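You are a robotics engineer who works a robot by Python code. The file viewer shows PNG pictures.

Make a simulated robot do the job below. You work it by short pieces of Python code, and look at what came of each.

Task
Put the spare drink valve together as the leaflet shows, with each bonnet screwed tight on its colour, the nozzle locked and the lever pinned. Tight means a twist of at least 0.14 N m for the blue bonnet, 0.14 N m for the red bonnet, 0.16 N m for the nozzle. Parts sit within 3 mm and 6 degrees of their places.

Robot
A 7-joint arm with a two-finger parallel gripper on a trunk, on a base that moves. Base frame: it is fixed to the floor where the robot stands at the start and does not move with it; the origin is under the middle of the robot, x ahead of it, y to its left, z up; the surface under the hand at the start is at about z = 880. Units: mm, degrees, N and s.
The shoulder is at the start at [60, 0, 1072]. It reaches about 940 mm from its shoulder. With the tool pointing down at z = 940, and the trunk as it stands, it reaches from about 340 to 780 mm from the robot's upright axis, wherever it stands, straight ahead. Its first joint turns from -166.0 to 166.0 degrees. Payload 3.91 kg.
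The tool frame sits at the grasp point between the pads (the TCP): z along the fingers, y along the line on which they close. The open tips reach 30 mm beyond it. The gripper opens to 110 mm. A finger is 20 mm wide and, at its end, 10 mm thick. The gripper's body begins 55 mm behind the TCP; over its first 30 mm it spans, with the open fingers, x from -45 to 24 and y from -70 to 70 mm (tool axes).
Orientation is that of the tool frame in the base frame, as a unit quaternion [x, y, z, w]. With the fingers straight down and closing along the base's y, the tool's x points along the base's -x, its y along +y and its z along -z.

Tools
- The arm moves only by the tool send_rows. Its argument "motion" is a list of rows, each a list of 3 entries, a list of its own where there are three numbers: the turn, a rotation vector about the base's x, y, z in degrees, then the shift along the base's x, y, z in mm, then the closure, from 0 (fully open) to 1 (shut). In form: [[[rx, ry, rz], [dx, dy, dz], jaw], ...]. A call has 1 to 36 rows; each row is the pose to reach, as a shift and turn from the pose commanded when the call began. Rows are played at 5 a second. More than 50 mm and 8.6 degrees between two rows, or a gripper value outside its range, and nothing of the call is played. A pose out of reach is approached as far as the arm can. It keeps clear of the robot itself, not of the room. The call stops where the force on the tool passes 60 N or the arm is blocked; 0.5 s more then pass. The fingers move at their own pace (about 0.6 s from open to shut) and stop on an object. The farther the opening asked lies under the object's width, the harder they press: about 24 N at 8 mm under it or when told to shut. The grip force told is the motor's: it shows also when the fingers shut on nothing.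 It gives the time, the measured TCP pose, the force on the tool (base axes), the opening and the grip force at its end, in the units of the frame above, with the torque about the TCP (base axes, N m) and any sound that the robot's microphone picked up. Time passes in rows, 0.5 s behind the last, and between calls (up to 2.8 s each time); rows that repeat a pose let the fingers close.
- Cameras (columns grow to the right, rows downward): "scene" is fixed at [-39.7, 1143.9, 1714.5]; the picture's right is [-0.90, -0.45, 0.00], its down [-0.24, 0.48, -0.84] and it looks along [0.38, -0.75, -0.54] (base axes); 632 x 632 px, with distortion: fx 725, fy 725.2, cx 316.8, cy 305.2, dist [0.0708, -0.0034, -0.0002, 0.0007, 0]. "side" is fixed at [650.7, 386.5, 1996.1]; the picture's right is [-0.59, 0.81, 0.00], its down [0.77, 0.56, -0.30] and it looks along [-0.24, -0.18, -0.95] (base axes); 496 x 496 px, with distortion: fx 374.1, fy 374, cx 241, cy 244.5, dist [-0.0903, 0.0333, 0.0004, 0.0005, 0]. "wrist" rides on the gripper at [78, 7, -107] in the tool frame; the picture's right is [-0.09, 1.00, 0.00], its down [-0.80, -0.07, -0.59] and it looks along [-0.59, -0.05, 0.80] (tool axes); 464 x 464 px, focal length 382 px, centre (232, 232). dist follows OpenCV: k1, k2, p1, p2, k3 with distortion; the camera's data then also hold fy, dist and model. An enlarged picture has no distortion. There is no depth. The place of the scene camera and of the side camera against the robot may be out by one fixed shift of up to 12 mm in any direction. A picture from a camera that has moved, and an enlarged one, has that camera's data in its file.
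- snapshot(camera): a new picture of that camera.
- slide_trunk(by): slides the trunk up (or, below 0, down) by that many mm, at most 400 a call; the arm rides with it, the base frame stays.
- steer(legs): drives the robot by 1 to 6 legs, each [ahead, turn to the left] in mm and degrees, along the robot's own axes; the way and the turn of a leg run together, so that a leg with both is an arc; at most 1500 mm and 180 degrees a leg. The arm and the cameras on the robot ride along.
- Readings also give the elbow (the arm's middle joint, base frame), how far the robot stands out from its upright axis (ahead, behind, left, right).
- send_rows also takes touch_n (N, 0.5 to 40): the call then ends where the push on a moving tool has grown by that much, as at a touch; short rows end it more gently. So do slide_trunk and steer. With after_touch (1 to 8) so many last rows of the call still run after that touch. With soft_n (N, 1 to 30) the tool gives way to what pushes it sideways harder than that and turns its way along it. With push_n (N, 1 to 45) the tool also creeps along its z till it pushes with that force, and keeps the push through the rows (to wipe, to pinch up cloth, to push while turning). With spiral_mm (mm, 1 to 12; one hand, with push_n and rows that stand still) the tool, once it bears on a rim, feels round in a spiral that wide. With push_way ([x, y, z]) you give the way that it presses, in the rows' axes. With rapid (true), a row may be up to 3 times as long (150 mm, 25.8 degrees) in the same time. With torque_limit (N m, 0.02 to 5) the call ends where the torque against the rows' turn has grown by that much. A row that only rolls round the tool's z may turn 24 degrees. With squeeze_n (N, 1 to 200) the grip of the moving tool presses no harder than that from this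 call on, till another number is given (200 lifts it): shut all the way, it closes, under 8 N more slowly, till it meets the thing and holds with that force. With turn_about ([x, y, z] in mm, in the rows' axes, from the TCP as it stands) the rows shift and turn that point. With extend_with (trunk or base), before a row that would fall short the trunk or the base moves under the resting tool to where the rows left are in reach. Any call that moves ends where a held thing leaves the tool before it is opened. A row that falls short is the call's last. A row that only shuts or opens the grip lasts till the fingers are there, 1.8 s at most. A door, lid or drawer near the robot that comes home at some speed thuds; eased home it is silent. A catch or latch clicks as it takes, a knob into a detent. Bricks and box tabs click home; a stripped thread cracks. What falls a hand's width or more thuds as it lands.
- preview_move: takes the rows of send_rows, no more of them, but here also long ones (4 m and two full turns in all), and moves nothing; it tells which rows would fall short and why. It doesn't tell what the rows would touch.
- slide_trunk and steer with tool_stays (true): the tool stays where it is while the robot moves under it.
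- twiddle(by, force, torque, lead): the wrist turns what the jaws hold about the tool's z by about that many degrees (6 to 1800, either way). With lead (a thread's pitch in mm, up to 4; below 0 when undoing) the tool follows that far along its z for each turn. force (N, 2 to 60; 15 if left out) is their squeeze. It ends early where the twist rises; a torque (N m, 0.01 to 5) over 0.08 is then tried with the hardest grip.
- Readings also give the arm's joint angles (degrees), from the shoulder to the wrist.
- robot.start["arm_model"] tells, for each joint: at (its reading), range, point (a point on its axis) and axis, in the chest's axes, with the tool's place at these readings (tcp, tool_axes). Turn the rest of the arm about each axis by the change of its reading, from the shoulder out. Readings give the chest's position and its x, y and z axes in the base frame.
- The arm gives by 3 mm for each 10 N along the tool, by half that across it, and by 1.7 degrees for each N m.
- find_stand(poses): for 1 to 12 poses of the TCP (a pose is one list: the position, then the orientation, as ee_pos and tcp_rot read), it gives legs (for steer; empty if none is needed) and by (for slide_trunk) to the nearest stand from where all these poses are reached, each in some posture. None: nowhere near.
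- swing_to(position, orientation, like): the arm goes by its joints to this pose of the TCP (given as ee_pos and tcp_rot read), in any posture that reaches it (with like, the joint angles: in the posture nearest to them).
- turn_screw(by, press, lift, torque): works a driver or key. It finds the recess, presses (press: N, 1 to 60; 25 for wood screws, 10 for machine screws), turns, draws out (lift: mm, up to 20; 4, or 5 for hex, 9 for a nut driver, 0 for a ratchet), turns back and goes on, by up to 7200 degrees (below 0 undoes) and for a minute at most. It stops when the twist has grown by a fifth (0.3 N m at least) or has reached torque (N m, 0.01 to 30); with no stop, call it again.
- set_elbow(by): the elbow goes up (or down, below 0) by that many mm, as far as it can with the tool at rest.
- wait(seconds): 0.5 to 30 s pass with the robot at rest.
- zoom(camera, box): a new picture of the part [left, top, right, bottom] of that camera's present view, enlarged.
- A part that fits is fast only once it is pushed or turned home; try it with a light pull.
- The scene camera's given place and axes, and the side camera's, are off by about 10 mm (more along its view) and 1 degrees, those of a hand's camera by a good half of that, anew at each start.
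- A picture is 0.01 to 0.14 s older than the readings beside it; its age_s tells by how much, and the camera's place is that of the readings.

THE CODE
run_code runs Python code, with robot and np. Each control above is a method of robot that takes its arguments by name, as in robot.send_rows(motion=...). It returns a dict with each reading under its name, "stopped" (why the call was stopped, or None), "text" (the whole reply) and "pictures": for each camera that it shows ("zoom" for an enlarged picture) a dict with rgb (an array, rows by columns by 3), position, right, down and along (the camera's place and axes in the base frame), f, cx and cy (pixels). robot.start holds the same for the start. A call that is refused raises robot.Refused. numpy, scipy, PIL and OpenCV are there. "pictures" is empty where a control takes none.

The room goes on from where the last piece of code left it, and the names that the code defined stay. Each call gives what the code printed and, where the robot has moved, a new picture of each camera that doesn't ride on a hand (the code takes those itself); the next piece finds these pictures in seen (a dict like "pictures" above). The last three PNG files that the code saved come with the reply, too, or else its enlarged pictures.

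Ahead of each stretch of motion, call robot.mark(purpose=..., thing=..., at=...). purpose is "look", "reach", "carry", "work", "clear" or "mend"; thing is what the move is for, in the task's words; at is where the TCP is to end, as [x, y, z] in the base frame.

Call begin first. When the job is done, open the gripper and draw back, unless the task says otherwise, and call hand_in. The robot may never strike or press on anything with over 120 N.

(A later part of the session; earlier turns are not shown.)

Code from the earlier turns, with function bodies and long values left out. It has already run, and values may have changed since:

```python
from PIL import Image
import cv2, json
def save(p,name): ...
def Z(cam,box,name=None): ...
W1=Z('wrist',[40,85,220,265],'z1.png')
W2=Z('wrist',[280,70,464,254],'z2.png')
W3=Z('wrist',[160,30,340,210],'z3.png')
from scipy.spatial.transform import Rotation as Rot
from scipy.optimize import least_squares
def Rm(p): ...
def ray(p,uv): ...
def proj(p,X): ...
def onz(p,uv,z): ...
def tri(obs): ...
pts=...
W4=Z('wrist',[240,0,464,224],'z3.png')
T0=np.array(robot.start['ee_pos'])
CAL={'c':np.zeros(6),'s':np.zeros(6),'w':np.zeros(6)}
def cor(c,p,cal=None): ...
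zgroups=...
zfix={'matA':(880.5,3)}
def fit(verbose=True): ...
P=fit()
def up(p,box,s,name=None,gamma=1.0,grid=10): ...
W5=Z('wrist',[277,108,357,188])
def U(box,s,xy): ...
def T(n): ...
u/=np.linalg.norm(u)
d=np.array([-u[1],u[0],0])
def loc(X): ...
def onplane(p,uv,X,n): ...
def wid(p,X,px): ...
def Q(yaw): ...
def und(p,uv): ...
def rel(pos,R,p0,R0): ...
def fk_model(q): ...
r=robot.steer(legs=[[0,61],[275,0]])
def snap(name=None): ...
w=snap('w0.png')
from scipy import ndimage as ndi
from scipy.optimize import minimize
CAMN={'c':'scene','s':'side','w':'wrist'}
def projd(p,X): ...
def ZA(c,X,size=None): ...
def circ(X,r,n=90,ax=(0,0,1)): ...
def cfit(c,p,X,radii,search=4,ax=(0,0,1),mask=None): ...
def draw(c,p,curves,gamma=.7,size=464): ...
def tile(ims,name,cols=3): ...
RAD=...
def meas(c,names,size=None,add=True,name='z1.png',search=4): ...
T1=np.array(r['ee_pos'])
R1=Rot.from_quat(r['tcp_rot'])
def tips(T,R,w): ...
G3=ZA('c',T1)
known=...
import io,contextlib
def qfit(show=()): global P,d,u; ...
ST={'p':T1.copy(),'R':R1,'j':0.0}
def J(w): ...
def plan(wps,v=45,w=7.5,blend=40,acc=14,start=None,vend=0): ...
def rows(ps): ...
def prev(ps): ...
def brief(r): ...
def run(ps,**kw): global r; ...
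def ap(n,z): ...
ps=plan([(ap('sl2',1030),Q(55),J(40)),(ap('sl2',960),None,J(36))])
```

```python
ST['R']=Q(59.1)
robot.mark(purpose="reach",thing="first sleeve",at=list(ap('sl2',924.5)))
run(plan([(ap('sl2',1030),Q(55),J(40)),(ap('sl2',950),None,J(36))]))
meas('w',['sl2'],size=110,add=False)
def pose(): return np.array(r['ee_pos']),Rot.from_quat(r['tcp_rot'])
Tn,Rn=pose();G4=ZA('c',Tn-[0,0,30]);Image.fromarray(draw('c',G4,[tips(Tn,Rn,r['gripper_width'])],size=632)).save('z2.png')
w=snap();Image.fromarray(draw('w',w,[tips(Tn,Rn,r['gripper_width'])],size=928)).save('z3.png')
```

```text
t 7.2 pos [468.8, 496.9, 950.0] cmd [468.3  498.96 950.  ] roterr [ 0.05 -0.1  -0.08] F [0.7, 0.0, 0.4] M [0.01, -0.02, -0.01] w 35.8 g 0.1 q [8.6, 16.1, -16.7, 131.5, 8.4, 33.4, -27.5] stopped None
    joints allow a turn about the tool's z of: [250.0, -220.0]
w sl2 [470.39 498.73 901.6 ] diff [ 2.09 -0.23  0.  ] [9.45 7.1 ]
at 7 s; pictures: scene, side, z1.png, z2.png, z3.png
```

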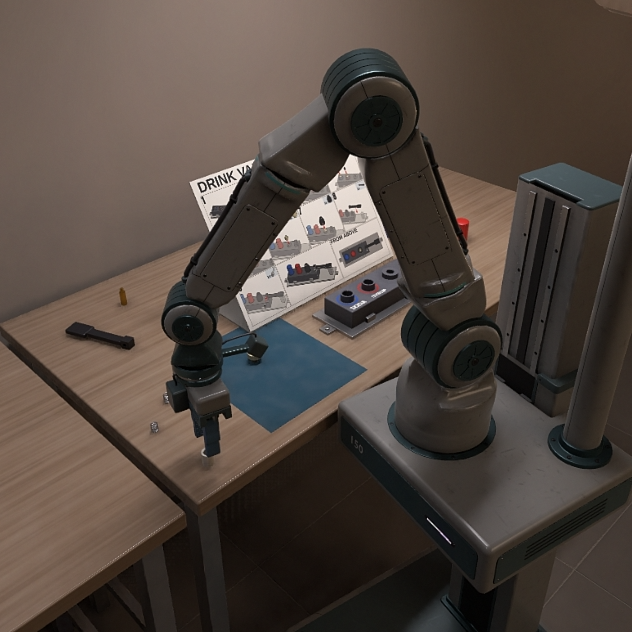

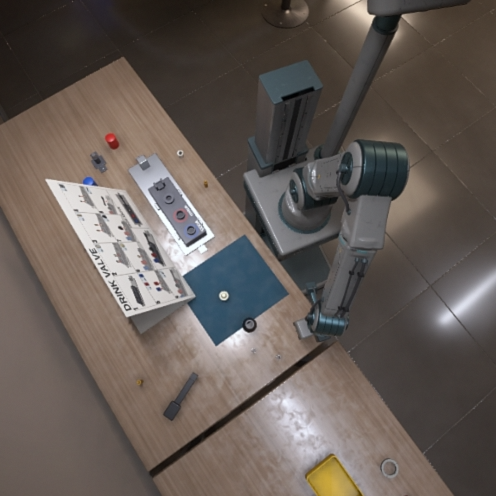

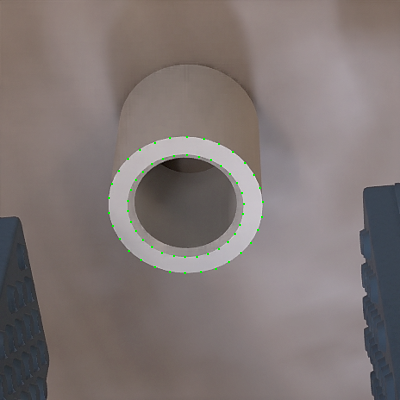

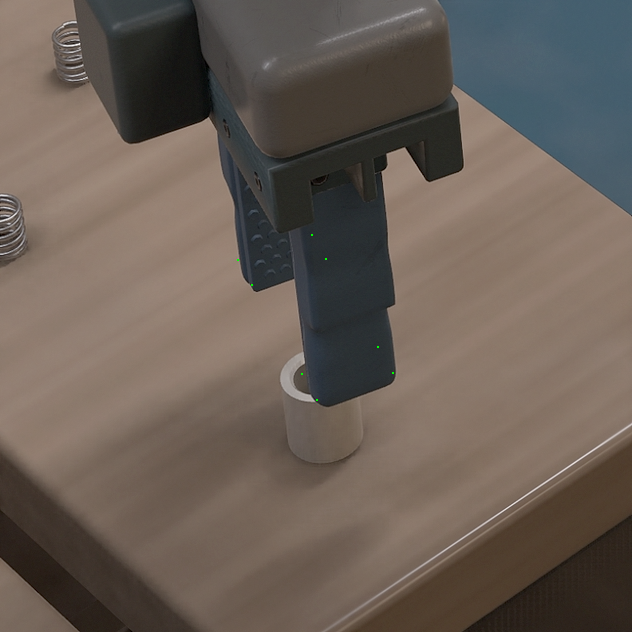

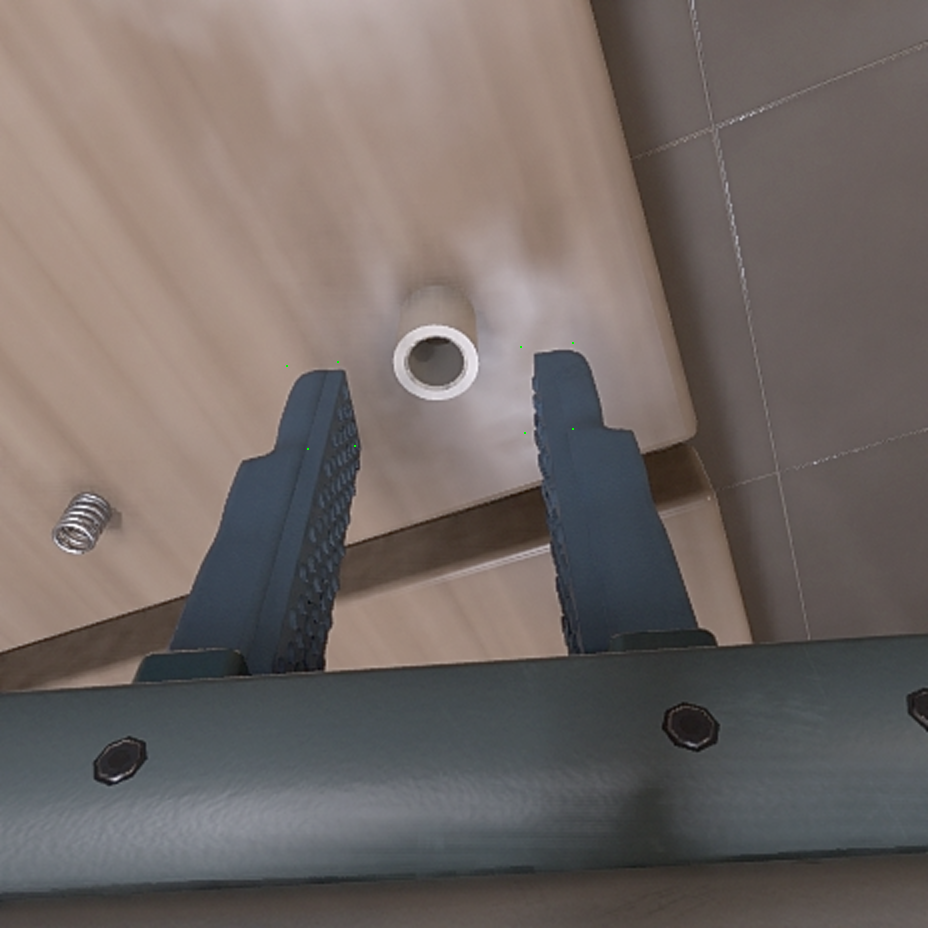

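```python
np.set_printoptions(precision=3)
for p,Tt,Rr in [(W1,T0,Q(0)),(pts['noz'][-1][1],T1,R1),(w,Tn,Rn)]:
    print(Rr.inv().apply(p['position']-Tt),Rr.inv().apply(p['right']),Rr.inv().apply(p['along']))
print(r['text'])
s=robot.snapshot(camera='wrist');print(s['text'],s.keys(),s['pictures']['wrist']['position'],w['position'])
np.set_printoptions(precision=2)
```

```text
[  79.7    6.  -107.5] [-0.089  0.996  0.   ] [-0.592 -0.053  0.804]
[  78.069    7.119 -106.643] [-0.089  0.996 -0.   ] [-0.59  -0.053  0.806]
[  77.322    7.793 -106.545] [-0.089  0.996 -0.001] [-0.591 -0.052  0.805]
time: 7.2
ee_pos: [468.8, 496.9, 950.0]
tcp_rot: [-0.461, 0.887, 0.0, 0.001]
ft_force: [0.7, 0.0, 0.4]
wrist_torque: [0.01, -0.02, -0.01]
gripper_width: 35.8
grasp_force: 0.1
joint angles: [8.6, 16.1, -16.7, 131.5, 8.4, 33.4, -27.5]
elbow: [274.3, 390.2, 1425.8]
joints allow a turn about the tool's z of: [250.0, -220.0]
trunk travel left (down, up): [-517.0, 93.0]
robot x, y, heading: [143.8, 238.5, 59.0]
stands out: [450.0, 252.0, 258.0, 258.0]
chest position: [143.6, 238.0, 1071.4]
chest axes: [[0.5153, 0.857, 0.0001], [-0.857, 0.5153, -0.0001], [-0.0001, 0.0, 1.0]]
taken dict_keys(['stopped', 'text', 'taken', 'pictures']) [ 417.8  438.  1056.4] [ 417.8  438.  1056.4]
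at 7 s; pictures: none, as the robot has not moved
```

```python
CH=np.array([143.75,238.25,1071.8]);RCH=Rot.from_euler('z',59,degrees=True)
def fkw(q): o,t,R_=fk_model(q); return RCH.apply(t)+CH,Rot.from_matrix(RCH.as_matrix()@R_),RCH.apply(o)+CH
print('fk',fkw(r['joint angles'])[0],fkw([11.0, -13.1, -24.1, 115.7, -5.5, 76.4, -33.2])[0])
MP=np.array([78.2,7,-107.]);MR=Q(0).as_matrix().T@Rm(W1)
POSES={}
def tie(p,T_,R_,key):
    p['position']=T_+R_.apply(MP);p['right'],p['down'],p['along']=(R_.as_matrix()@MR).T;p['key']=key;POSES[key]=(np.array(T_,float),R_);return p
for p in (W1,W2,W3,W4,W5): tie(p,np.array([295.6,-199.5,1198.7]),Q(0),0.0)
for n in ['sl2','noz','spA','spB']: tie(pts[n][-1][1],np.array([467.1,389.1,1198.9]),Q(59.05),4.8)
def now(): return ST['p'].copy(),ST['R']
def Z(cam,box,name=None):
    p=robot.zoom(camera=cam,box=box)['pictures']['zoom']
    if cam=='wrist': tie(p,*now(),r['time'])
    if name: save(p,name)
    return p
def snap(name=None):
    p=tie(robot.snapshot(camera='wrist')['pictures']['wrist'],*now(),r['time'])
    if name: save(p,name)
    return p
def ZA(c,X,size=None):
    full=snap() if c=='w' else robot.snapshot(camera=CAMN[c])['pictures'][CAMN[c]];N=full['rgb'].shape[0]
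    size=size or int(np.ceil(N/6)); uv=projd(cor(c,full),X)
    l=int(np.clip(round(uv[0]-size/2),0,N-size));t=int(np.clip(round(uv[1]-size/2),0,N-size))
    return Z(CAMN[c],[l,t,l+size,t+size])
F1=Z('wrist',[130,165,208,243]);F2=Z('wrist',[240,160,318,238])
up(F1,(0,0,464,464),2,'z1.png',.6,20);up(F2,(0,0,464,464),2,'z2.png',.6,20);up(G4,(210,200,430,480),4,'z3.png',.6,20);
```

```text
fk [468.17 498.25 950.02] [ 466.83  388.53 1198.79]
at 7 s; pictures: z1.png, z2.png, z3.png
```

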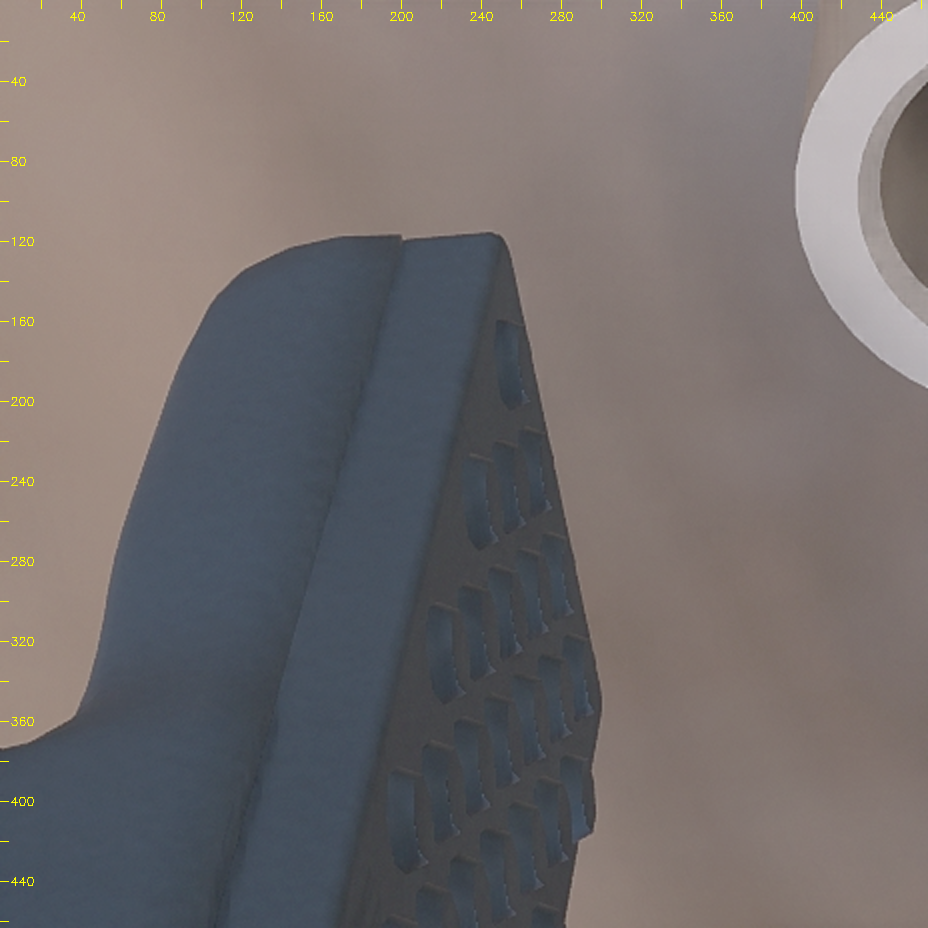

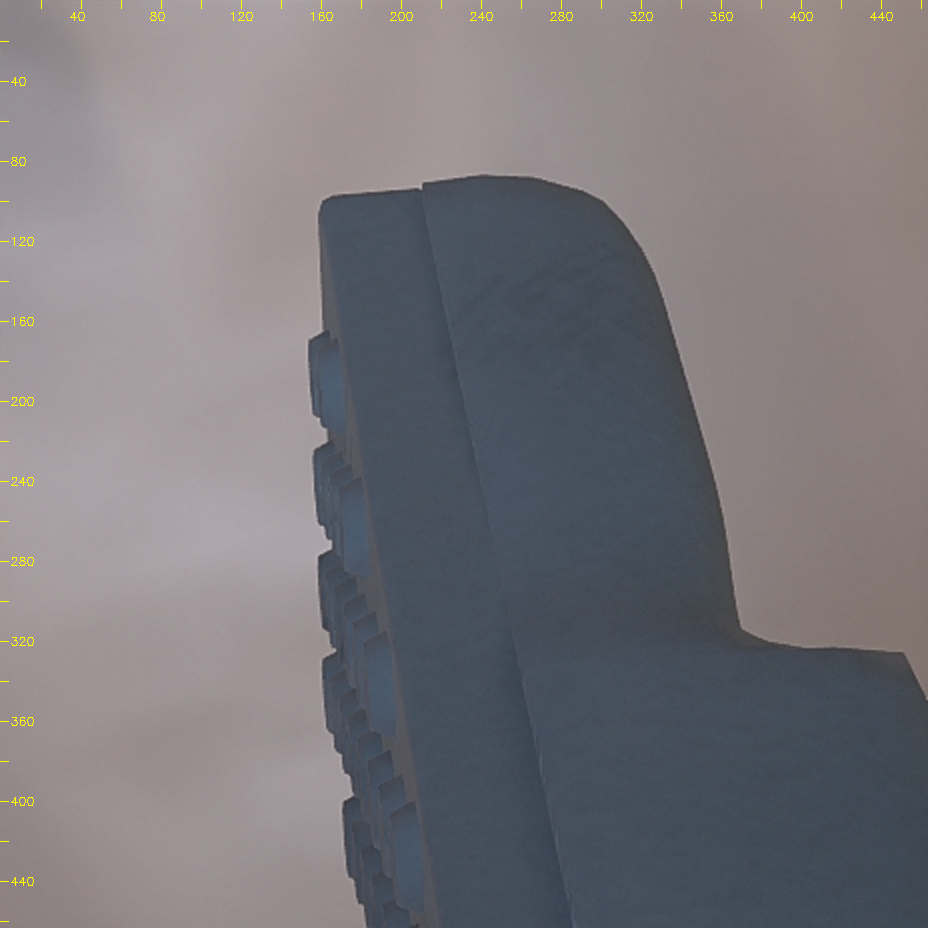

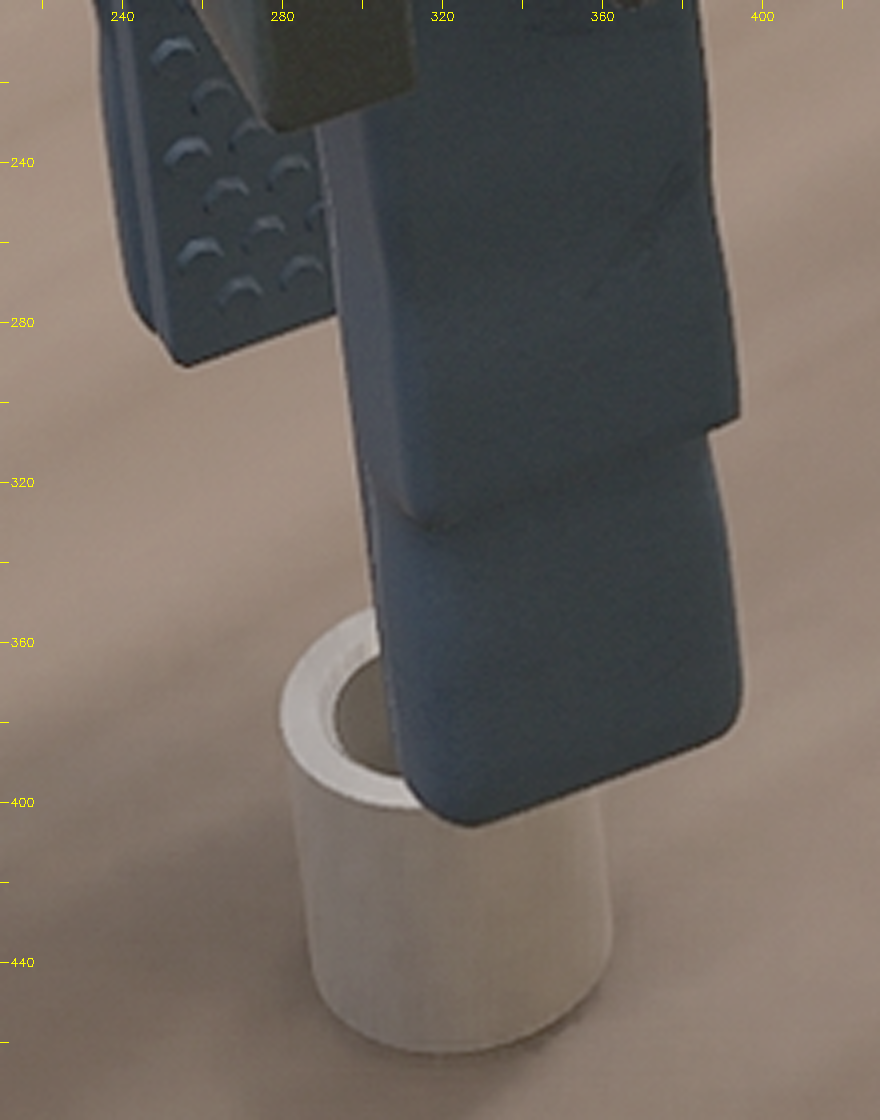

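```python
known=[k for k in known if k[0]!='w']
Tn,Rn=now()
known.append(('c',G4,(254.5,292.5),Tn+Rn.apply([-9.5,-18.5,29.8])))
kw_=[(W1,(107,278),[9.5,-55.55,29.8]),(W1,(143,376),[-9.5,-55.55,29.8]),(W2,(207,249),[9.5,55.55,29.8]),(W2,(197,357),[-9.5,55.55,29.8]),
(F1,(252,115),[9.5,-18.5,29.8]),(F1,(301,351),[-9.5,-18.5,29.8]),(F2,(159,98),[9.5,18.5,29.8])]
meas('w',['sl2'],size=110,name='/tmp/a.jpg');meas('w',['spB'],name='/tmp/a.jpg')
def fit():
    names=list(pts);keys=sorted({p['key'] for n in names for c,p,uv in pts[n] if c=='w'});nk=len(keys);o=18+6*nk
    X0=np.concatenate([CAL['c'],CAL['s'],CAL['w'],np.zeros(6*nk)]+[P[n] if n in P else tri([(cor(c,p),uv) for c,p,uv in pts[n]])[0] for n in names])
    ob=[(c,p,uv,i) for i,n in enumerate(names) for c,p,uv in pts[n]]
    no=len(ob)
    ob+=[(c,p,uv,-1) for c,p,uv,X in known]+[('w',p,uv,-2) for p,uv,X in kw_]
    XK=np.array([X for c,p,uv,X in known]+[POSES[p['key']][0]+POSES[p['key']][1].apply(X) for p,uv,X in kw_])
    ci=np.array(['csw'.index(x[0]) for x in ob]);R0=np.array([Rm(x[1]) for x in ob]);C0=np.array([x[1]['position'] for x in ob]);f=np.array([x[1]['f'] for x in ob]);cc=np.array([[x[1]['cx'],x[1]['cy']] for x in ob]);UV=np.array([x[2] for x in ob],float)
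    pi=np.array([x[3] for x in ob[:no]]);ki=np.array([keys.index(x[1]['key']) if x[0]=='w' and x[3]>=0 else nk for x in ob])
    sg=np.array([1.2 if x[3]>=0 else 3 for x in ob])
    def res(x,rep=False):
        cal=x[:18].reshape(3,6);nu=np.vstack([x[18:o].reshape(-1,6),np.zeros(6)]);PP=x[o:].reshape(-1,3)
        R_=R0@Rot.from_rotvec(np.radians(cal[ci,3:]+nu[ki,3:])).as_matrix();C_=C0+np.einsum('nij,nj->ni',R0,cal[ci,:3])+nu[ki,:3]
        c=np.einsum('ni,nij->nj',np.vstack([PP[pi],XK])-C_,R_);e=cc+f[:,None]*c[:,:2]/c[:,2:]-UV
        Pd=dict(zip(names,PP))
        rr=[cal[0]/[12,12,16,1,1,1],cal[1]/[12,12,16,1,1,1],cal[2]/[5,5,7,.6,.6,.6],(nu[:-1]/[.4,.4,.4,.06,.06,.06]).ravel(),(e/sg[:,None]).ravel()]
        for g in zgroups:
            for n in g[1:]: rr.append([(Pd[n][2]-Pd[g[0]][2])/0.3])
        for n,(z,s) in zfix.items(): rr.append([(Pd[n][2]-z)/s])
        if rep:
            for i,n in enumerate(names): print(n,Pd[n],np.round(e[:no][pi==i].ravel(),1))
            print('known',np.round(e[no:].ravel(),1))
            for k,v in zip(keys,nu): print('nu',k,v)
            return dict(zip('csw',cal)),Pd
        return np.concatenate(rr)
    s=least_squares(res,X0,loss='soft_l1',f_scale=2,x_scale='jac')
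    cal,Pd=res(s.x,True); CAL.update(cal); print(CAL,s.cost); return Pd
qfit(['sl2','noz','spA','spB','blueport','redport','seat','known','matA','nu'])
meas('w',['sl2'],size=110,add=False,name='/tmp/a.jpg')
```

```text
w sl2 [470.36 499.85 901.6 ] diff [2.06 0.89 0.  ] [9.47 7.12]
w spB [585.64 479.35 893.68] diff [1.11 0.97 0.  ] [6.04 5.15]
blueport [442.7   56.5  940.34] [-0.4  1.  -0.8 -0.9]
redport [422.96  -0.29 940.22] [ 0.3  0.3 -1.5 -1.   1.2  0.6]
seat [402.17 -63.15 936.23] [-0.1  0.3 -0.7 -0.4  0.4 -0. ]
noz [562.2  358.47 925.59] [-0.5 -0.5 -0.2  1.2  0.4 -0.5]
spA [612.02 410.09 893.22] [ 0.9  0.2  0.4 -0.4 -0.4  0.8]
spB [586.53 477.4  893.3 ] [-0.3  1.2  0.3  0.   0.6 -0.3 -0.5  0.1]
sl2 [470.23 498.26 901.48] [-0.7 -0.5 -0.2  0.4 -0.6  0.   0.6 -0.4]
matA [666.92 315.17 879.38] [-0.6  1.  -1.4 -1.9]
known [-2.8  0.7 -1.1 -0.2 -0.4  1.3  0.7 -1.1  3.   1.3  3.5 -1.   3.3 -0.2 -1.1 -1.7 -1.3 -1.7 -0.6 -1.1  0.7  0.7 -2.4 -3.6  2.1  1.9  1.  -1.1 -2.1
nu 0.0 [ 0.05  0.13 -0.01 -0.    0.05 -0.01]
nu 4.8 [ 0.02 -0.03 -0.07  0.   -0.01 -0.  ]
nu 7.2 [-0.38 -0.4   0.06  0.02 -0.02  0.01]
{'c': array([ 4.24, 19.14, 25.17, -0.65, -0.39,  0.12]), 's': array([-1.19, -0.56,  9.25, -0.72,  0.32, -0.11]), 'w': array([ 3.02, -5.37,  0.87,  0.12,  0.4 ,  0.26])} 25.08152314251361
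w sl2 [470.68 498.73 901.48] diff [0.45 0.47 0.  ] [9.52 7.15]
at 7 s; pictures: 151_zoom.png, 153_zoom.png, 155_zoom.png
```

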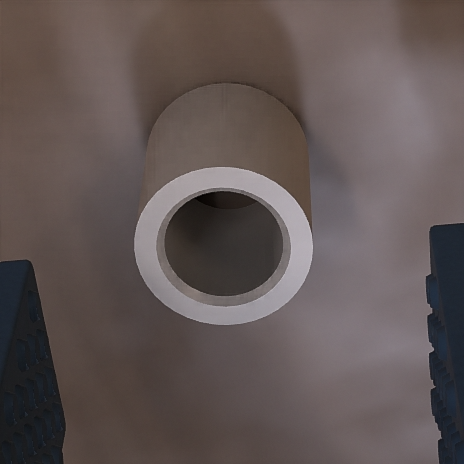

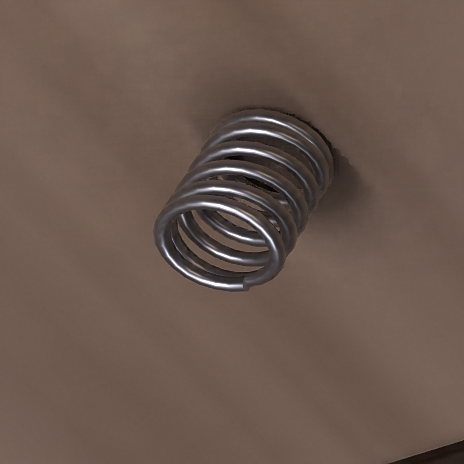

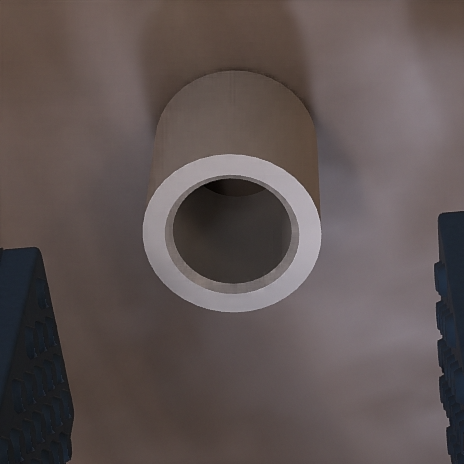

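```python
def hold(j=None,n=1,frm=None):
    f=frm or (ST['p'],ST['R'],ST['j']); return [(f[0],f[1],f[2] if j is None else j)]*n
ps=plan([([470.6,498.7,938],None,None),([470.6,498.7,924],None,None)],blend=8,acc=8)
run(ps+hold(1.0,2,ps[-1]),squeeze_n=18)
meas('w',['sl2'],size=110,add=False)
G=ZA('c',P['sl2']);save(G,'z2.png')
```

```text
t 9.5 pos [471.8, 499.1, 923.6] cmd [470.6 498.7 924. ] roterr [ 0.    0.   -0.08] F [1.4, -0.2, -0.1] M [-0.02, 0.06, -0.02] w 18.0 g 16.6 q [10.3, 20.1, -15.1, 131.8, 10.6, 29.2, -29.8] stopped None
    mean force: [0.55, 0.33, 0.34]
    joints allow a turn about the tool's z of: [250.0, -210.0]
w sl2 [469.89 497.63 901.48] diff [-0.34 -0.63  0.  ] [9.55 7.18]
at 10 s; pictures: scene, side, z1.png, z2.png
```

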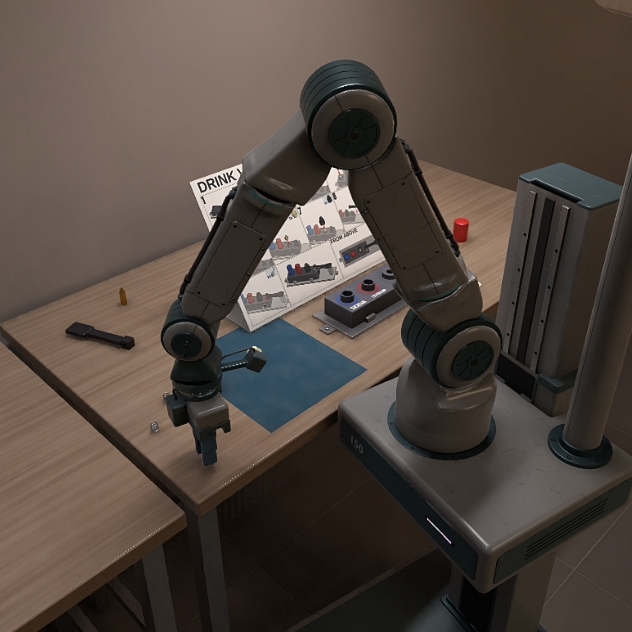

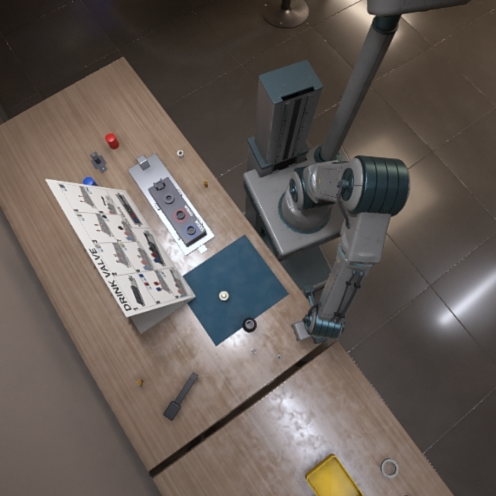

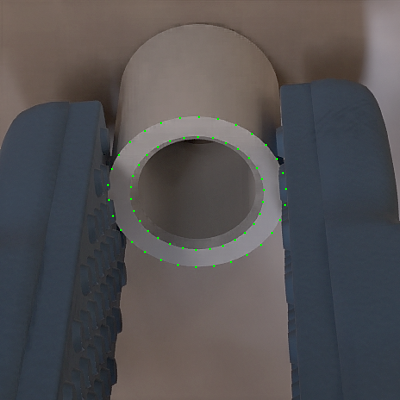

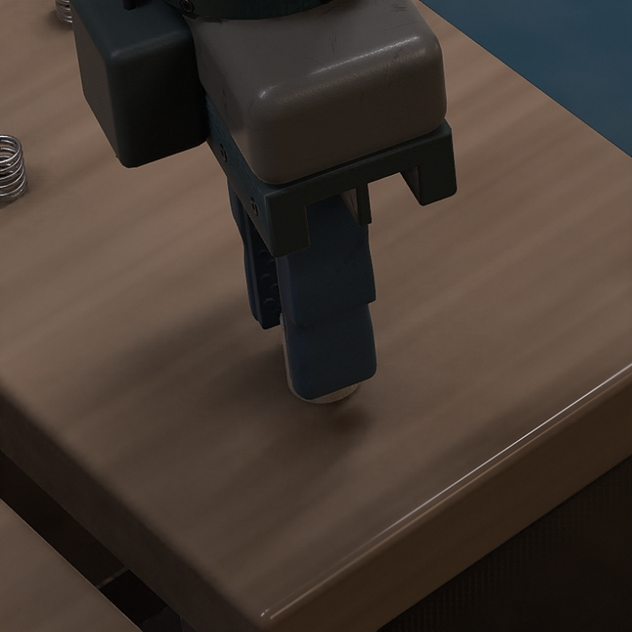

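```python
YP=-19
robot.mark(purpose="carry",thing="first sleeve",at=list(ap('blueport',972)))
run(plan([([472,490,1010],None,None),([495,280,1030],Q(18),None),(ap('blueport',1035),Q(YP),None),(ap('blueport',1003),None,None)],blend=30))
meas('w',['blueport','redport','seat'],size=110,add=False)
G=ZA('c',P['blueport']+[0,0,15]);save(G,'z2.png');snap('z3.png');print(fkw(r['joint angles'])[0])
```

```text
t 13.2 pos [440.9, 55.2, 1003.2] cmd [ 442.7   56.5 1003. ] roterr [-0.26 -0.19 -0.  ] F [-0.2, 0.6, 0.7] M [0.02, 0.02, 0.0] w 18.0 g 16.5 q [52.2, 12.8, -52.9, 129.7, 14.8, 43.2, -37.2] stopped None
    joints allow a turn about the tool's z of: [260.0, -140.0]
w blueport [444.97  57.62 940.34] diff [2.28 1.12 0.  ] [13.61 10.21]
w redport [425.41   1.2  940.22] diff [2.45 1.49 0.  ] [13.05  9.78]
w seat [404.6  -61.81 936.23] diff [2.43 1.35 0.  ] [16.52  7.71]
[ 440.57   54.29 1003.49]
at 13 s; pictures: scene, side, z1.png, z2.png, z3.png
```

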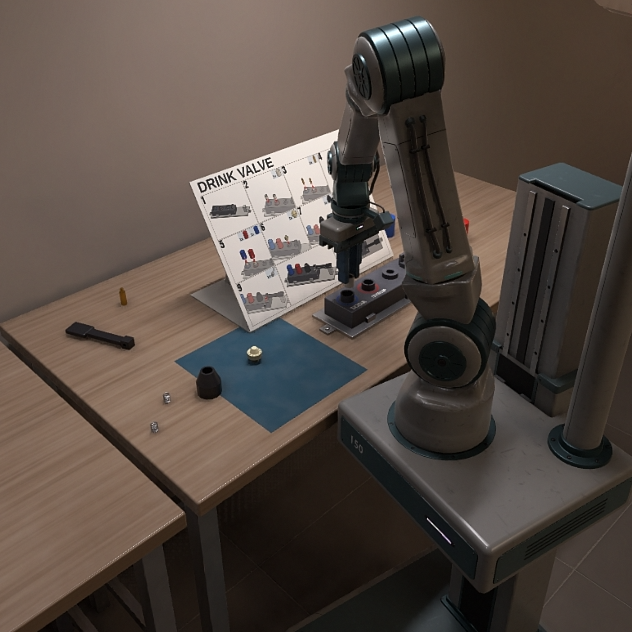

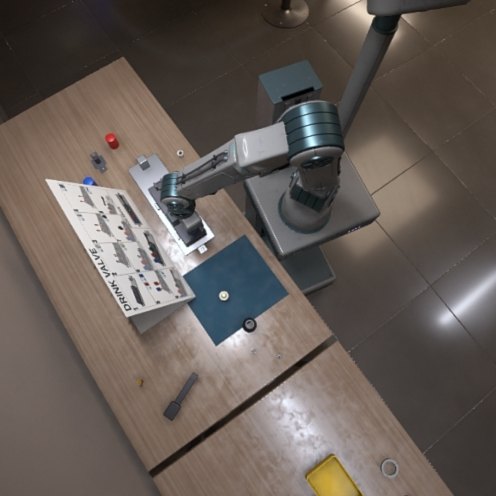

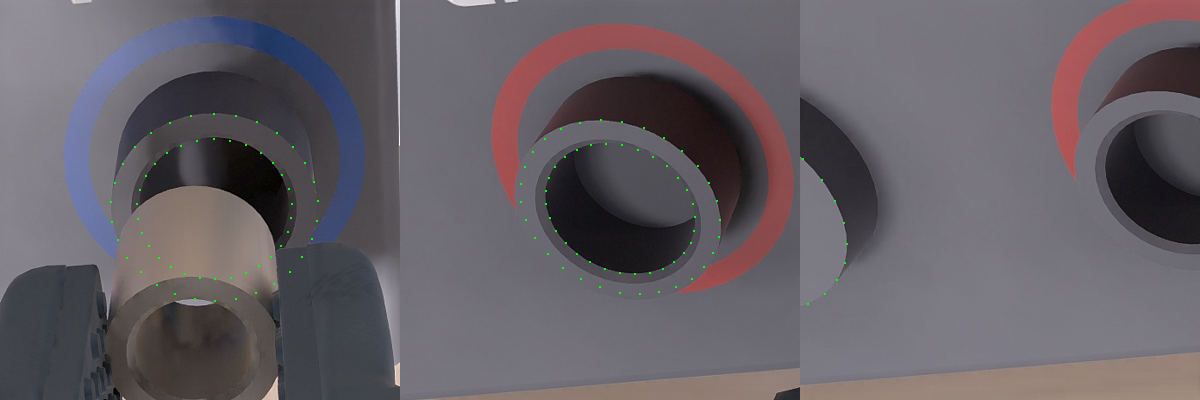

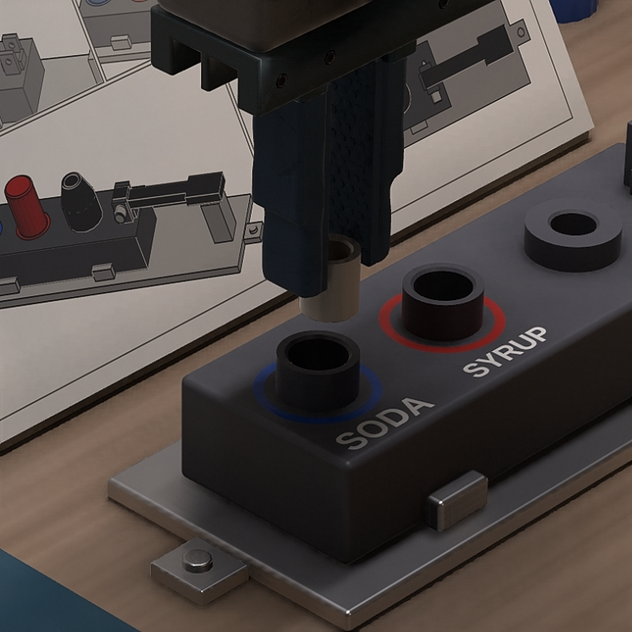

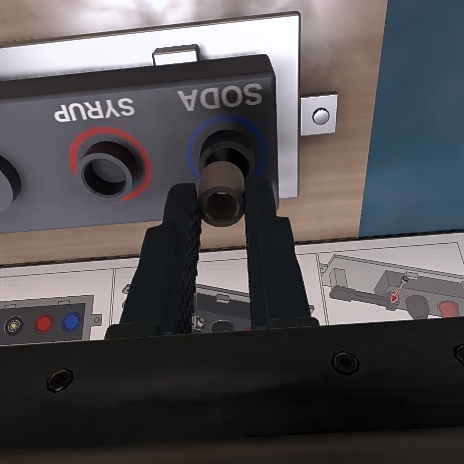

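```python
def est(verbose=False):
    p=robot.snapshot(camera='wrist')['pictures']['wrist']
    tf,Rf,_=fkw(r['joint angles']);tf=tf+[0,0,(-517-r['trunk travel left (down, up)'][0])]
    Rc=Rot.from_matrix(Rm(p)@MR.T);Re=Rot.concatenate([Rot.from_quat(r['tcp_rot']),Rf,Rc]).mean()
    tc=p['position']-Re.apply(MP)
    if verbose: print('ee',r['ee_pos'],'fk',tf,'cam',tc)
    return (np.array(r['ee_pos'])+tf+tc)/3,Re
def rebase(): ST['p'],ST['R']=est()
def run(ps,**kw):
    global r
    for i in range(0,len(ps),36):
        c=ps[i:i+36];r=robot.send_rows(motion=rows(c),**kw)
        ST.update(p=c[-1][0].copy(),R=c[-1][1],j=c[-1][2]);brief(r)
        if r['stopped']: break
    rebase();print('est',ST['p']);return r
est(True);rebase();print(ST['p'])
meas('w',['blueport','redport'],size=110,name='/tmp/a.jpg')
def tl(v): return ST['p']+ST['R'].apply(v)
def intool(X): return ST['R'].inv().apply(X-ST['p'])
pw=ZA('w',tl([0,0,36]),100)
Xt,rt,uvt=cfit('w',pw,tl([1,0,22.5]),[9.55,7.15],3);print('top',intool(Xt),rt)
cy_=proj(cor('w',pw),tl([1,0,44.6]))[1]
Xb,rb,uvb=cfit('w',pw,tl([1,0,44.6]),[9.55],3,mask=lambda q:q[:,1]<cy_);print('bot',intool(Xb),rb,Xb)
G=ZA('c',P['blueport']+[0,0,15])
Xp,rp,uvp=cfit('c',G,P['blueport'],[13.55,10.3],2);print('port scene',Xp,rp)
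im=draw('c',G,[circ(Xt,9.55,40),circ(Xb,9.55,40),circ(Xp,13.55,40)],size=632*4,gamma=.5);Image.fromarray(im[850:1650,900:1700]).save('z2.png')
Image.fromarray(draw('w',pw,[circ(Xt,9.55,40),circ(Xb,9.55,40)],size=800)).save('z1.png')
```

```text
ee [440.9, 55.2, 1003.2] fk [ 440.57   54.29 1003.49] cam [ 441.46   53.65 1003.08]
[ 440.98   54.38 1003.26]
w blueport [443.43  55.18 940.34] diff [ 0.73 -1.32  0.  ] [13.53 10.12]
w redport [423.99  -1.43 940.22] diff [ 1.03 -1.14  0.  ] [13.8   9.82]
top [ 1.71  0.02 22.5 ] [9.52 7.17]
bot [ 1.32  0.04 44.6 ] [9.48] [439.88  54.64 958.65]
port scene [442.79  55.74 940.34] [13.47 10.56]
at 13 s; pictures: z2.png, z1.png
```

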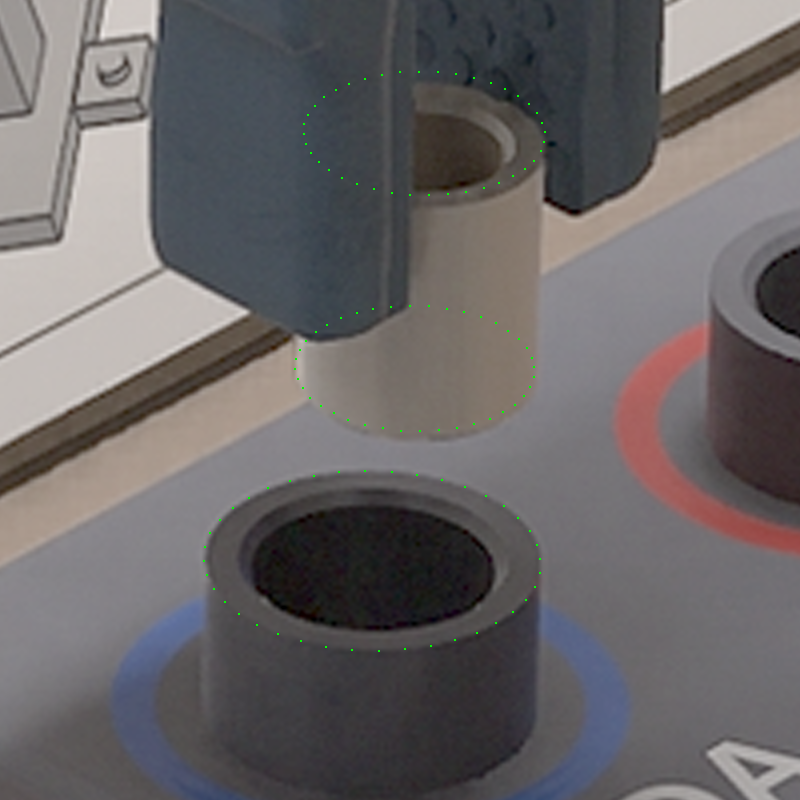

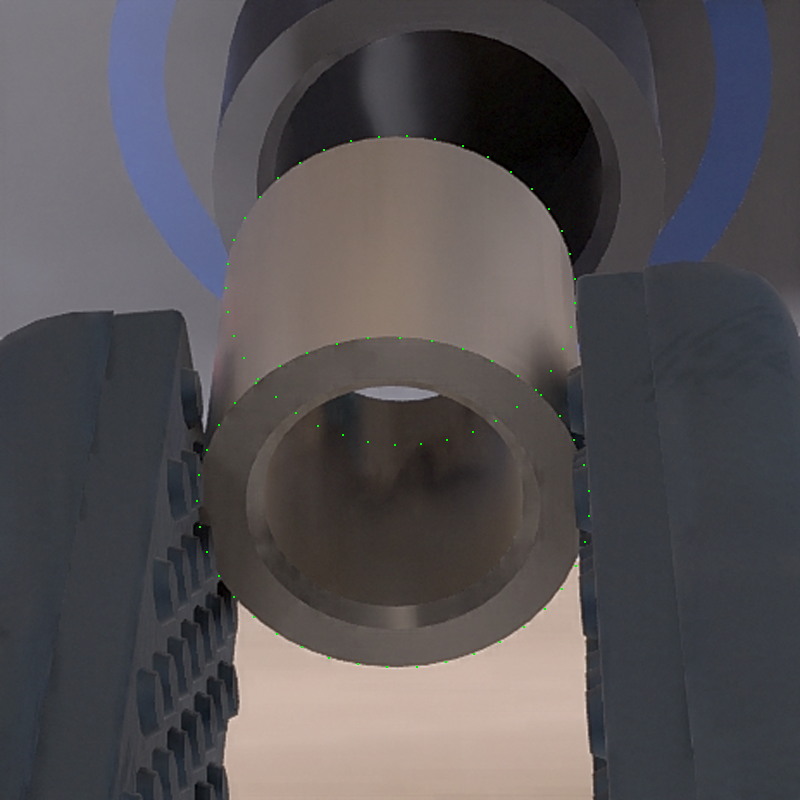

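```python
tgt=ST['p']+[3.45,0.45,-14]
run(plan([(tgt,Q(YP),None)],acc=6))
def rimcheck(port,rport,rpart,ztool,x0=1.0,zport=None,size=100,name='z1.png',search=3):
    Xp0=P[port].copy()
    if zport: Xp0[2]=zport
    pw=ZA('w',(tl([0,0,ztool])+Xp0)/2,size);pc=cor('w',pw)
    cy_=proj(pc,tl([x0,0,ztool]))[1]
    Xb,rb,_=cfit('w',pw,tl([x0,0,ztool]),[rpart],2.5,mask=lambda q:q[:,1]<cy_)
    cy2=proj(pc,Xp0)[1]
    Xp,rp,_=cfit('w',pw,Xp0,rport,search,mask=lambda q:q[:,1]<cy2+10)
    print('part',intool(Xb),rb,Xb,'port',Xp,rp,'SHIFT',Xp-Xb)
    G=ZA('c',Xp0+[0,0,8]);im=draw('c',G,[circ(Xb,rpart,40),circ(Xp,rport[0],40)],size=632*4,gamma=.5)
    tile([draw('w',pw,[circ(Xb,rb[0],40)]+[circ(Xp,q,40) for q in rp],size=640),im[944:1584,944:1584]],name)
    return Xp-Xb
sh=rimcheck('blueport',[13.55],9.5,44.6,search=2)
```

```text
t 14.1 pos [445.1, 56.7, 989.1] cmd [444.43  54.83 989.26] roterr [ 0.25  0.08 -0.  ] F [-0.1, -0.3, -0.3] M [0.02, -0.03, 0.0] w 18.0 g 16.5 q [54.1, 15.4, -51.0, 129.9, 18.1, 42.0, -39.7] stopped None
    joints allow a turn about the tool's z of: [260.0, -140.0]
est [444.84  55.74 988.92]
part [ 1.2  -0.02 44.6 ] [9.55] [443.59  56.34 944.33] port [442.95  55.25 940.34] [13.53] SHIFT [-0.64 -1.09 -3.99]
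at 14 s; pictures: scene, side, z1.png
```

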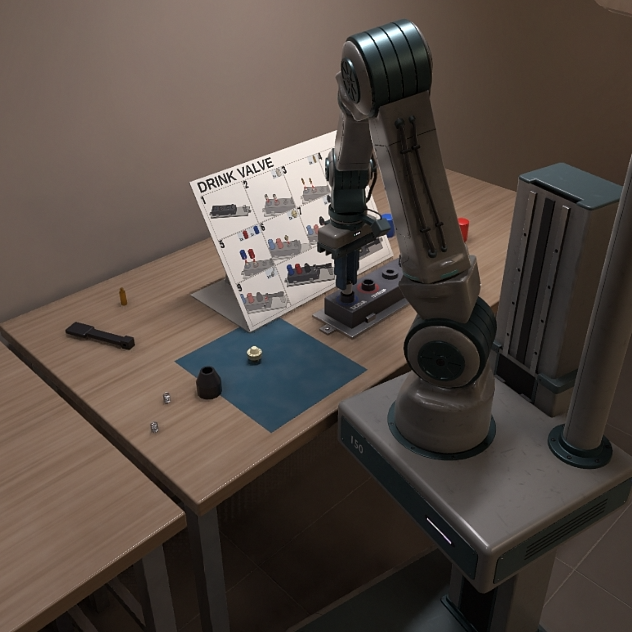

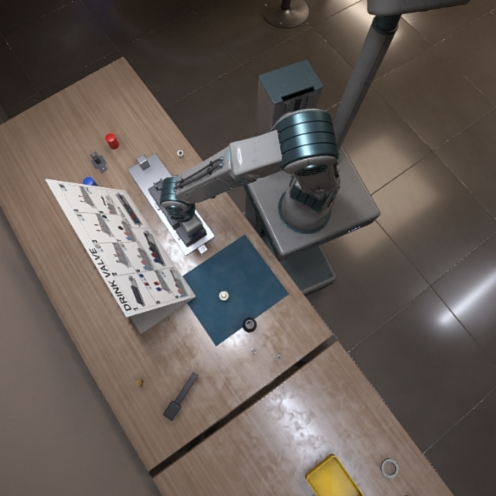

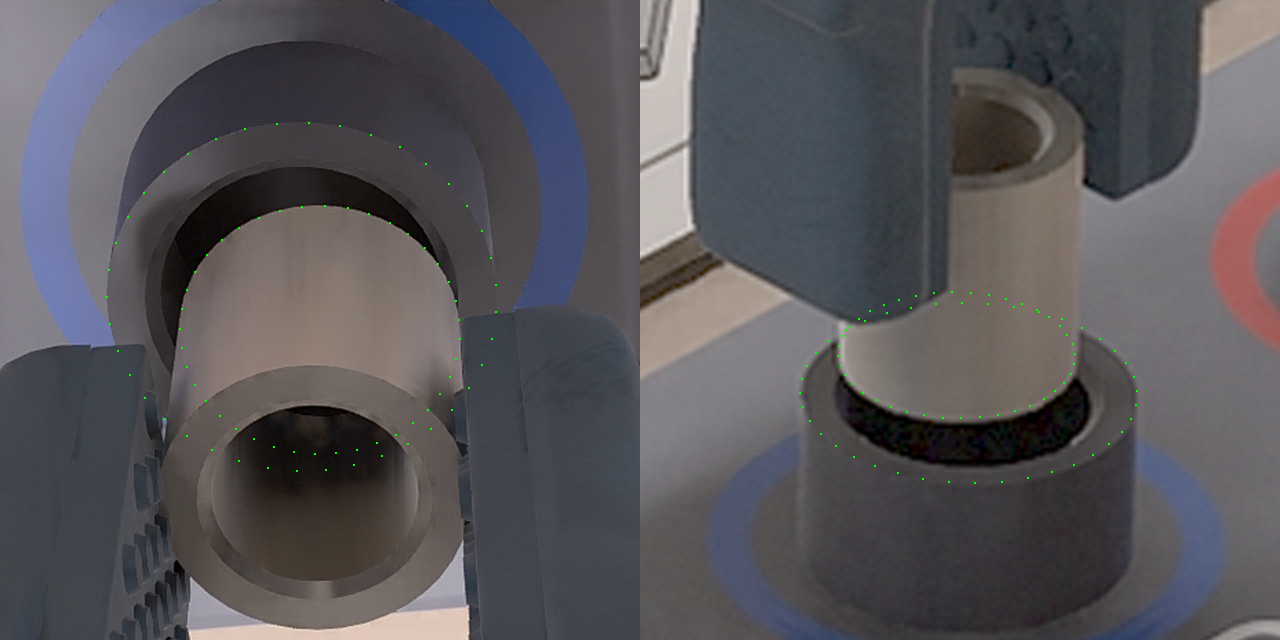

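```python
ST['Rc']=ST['R']
def rows(ps): return [[[float(x) for x in np.degrees((R_*ST['Rc'].inv()).as_rotvec())],[float(x) for x in p_-ST['p']],j_] for p_,R_,j_ in ps]
_plan=plan
def plan(wps,**k):
    k.setdefault('start',(ST['p'],ST['Rc'],ST['j'])); return _plan(wps,**k)
def hold(j=None,n=1,frm=None):
    f=frm or (ST['p'],ST['Rc'],ST['j']); return [(f[0],f[1],f[2] if j is None else j)]*n
def run(ps,**kw):
    global r
    for i in range(0,len(ps),36):
        c=ps[i:i+36];r=robot.send_rows(motion=rows(c),**kw)
        ST.update(p=c[-1][0].copy(),R=c[-1][1],Rc=c[-1][1],j=c[-1][2]);brief(r)
        if r['stopped']: break
    rebase();print('est',ST['p'])
    if np.degrees((ST['R']*ST['Rc'].inv()).magnitude())>.7: ST['Rc']=ST['R']
    return r
def down(sh,dzs,R_=None):
    return [(ST['p']+[sh[0],sh[1],-dz],R_ or ST['Rc'],ST['j']) for dz in dzs]
run(down(sh,[1,2.5,4,6,8.5,11,13.5,15.5,17,18,18,18]),touch_n=5)
G=ZA('c',P['blueport']+[0,0,8]);pw=ZA('w',P['blueport'],100);tile([draw('w',pw,[],size=640),draw('c',G,[],size=632*4,gamma=.5)[944:1584,944:1584]],'z1.png')
```

```text
t 15.7 pos [444.5, 55.2, 983.9] cmd [444.2   54.65 970.92] roterr [-0.14  0.08  0.05] F [-2.0, -0.9, 0.5] M [-0.03, 0.07, 0.0] w 18.0 g 16.3 q [54.7, 16.1, -50.4, 130.1, 18.9, 41.3, -40.4] stopped stopped in row 6: the force on the tool changed by as much as was asked; the commanded pose now lies on the row's line, as far along as the tool got
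    joints allow a turn about the tool's z of: [260.0, -150.0]
    stopped in row 6: the force on the tool changed by as much as was asked; the commanded pose now lies on the row's line, as far along as the tool got
est [444.77  55.3  984.08]
at 16 s; pictures: scene, side, z1.png
```

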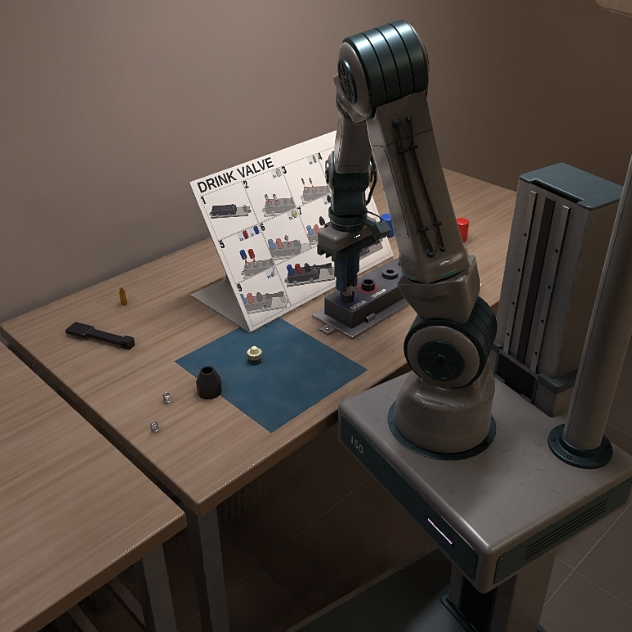

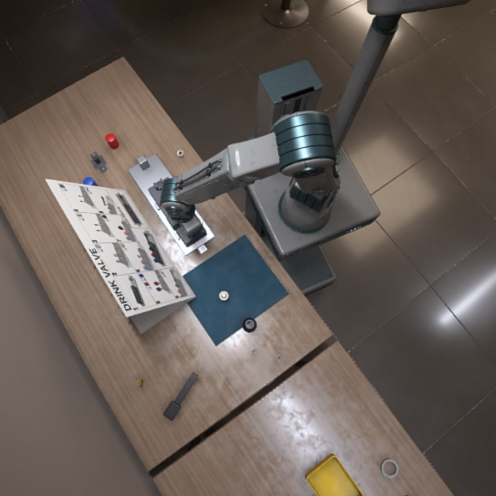

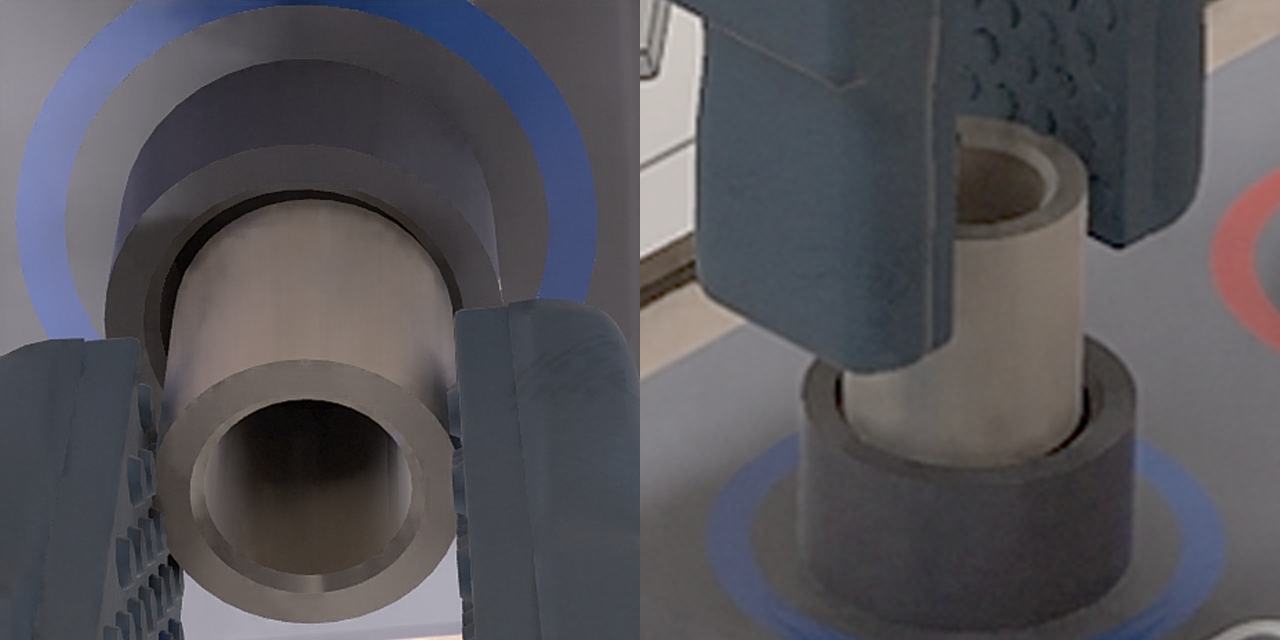

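```python
def look(X,name='z1.png',size=100,dz=8):
    G=ZA('c',X+[0,0,dz]);pw=ZA('w',X,size);tile([draw('w',pw,[],size=560),draw('c',G,[],size=632*2,gamma=.5)[352:912,352:912]],name)
run(down([-.5,-.7],[.5,2,4,6.5,9,11,12.5,13.3,13.3,13.3]),touch_n=9)
look(P['blueport'])
```

```text
t 17.8 pos [446.0, 55.3, 972.3] cmd [444.27  54.6  970.78] roterr [-0.14  0.08  0.05] F [-3.1, -0.2, 4.2] M [-0.06, 0.09, 0.01] w 18.0 g 16.8 q [56.5, 18.0, -48.8, 130.7, 21.3, 39.5, -42.6] stopped None
    mean force: [-2.26, -0.62, 3.53]
    joints allow a turn about the tool's z of: [260.0, -150.0]
est [445.42  54.67 972.11]
at 18 s; pictures: scene, side, z1.png
```

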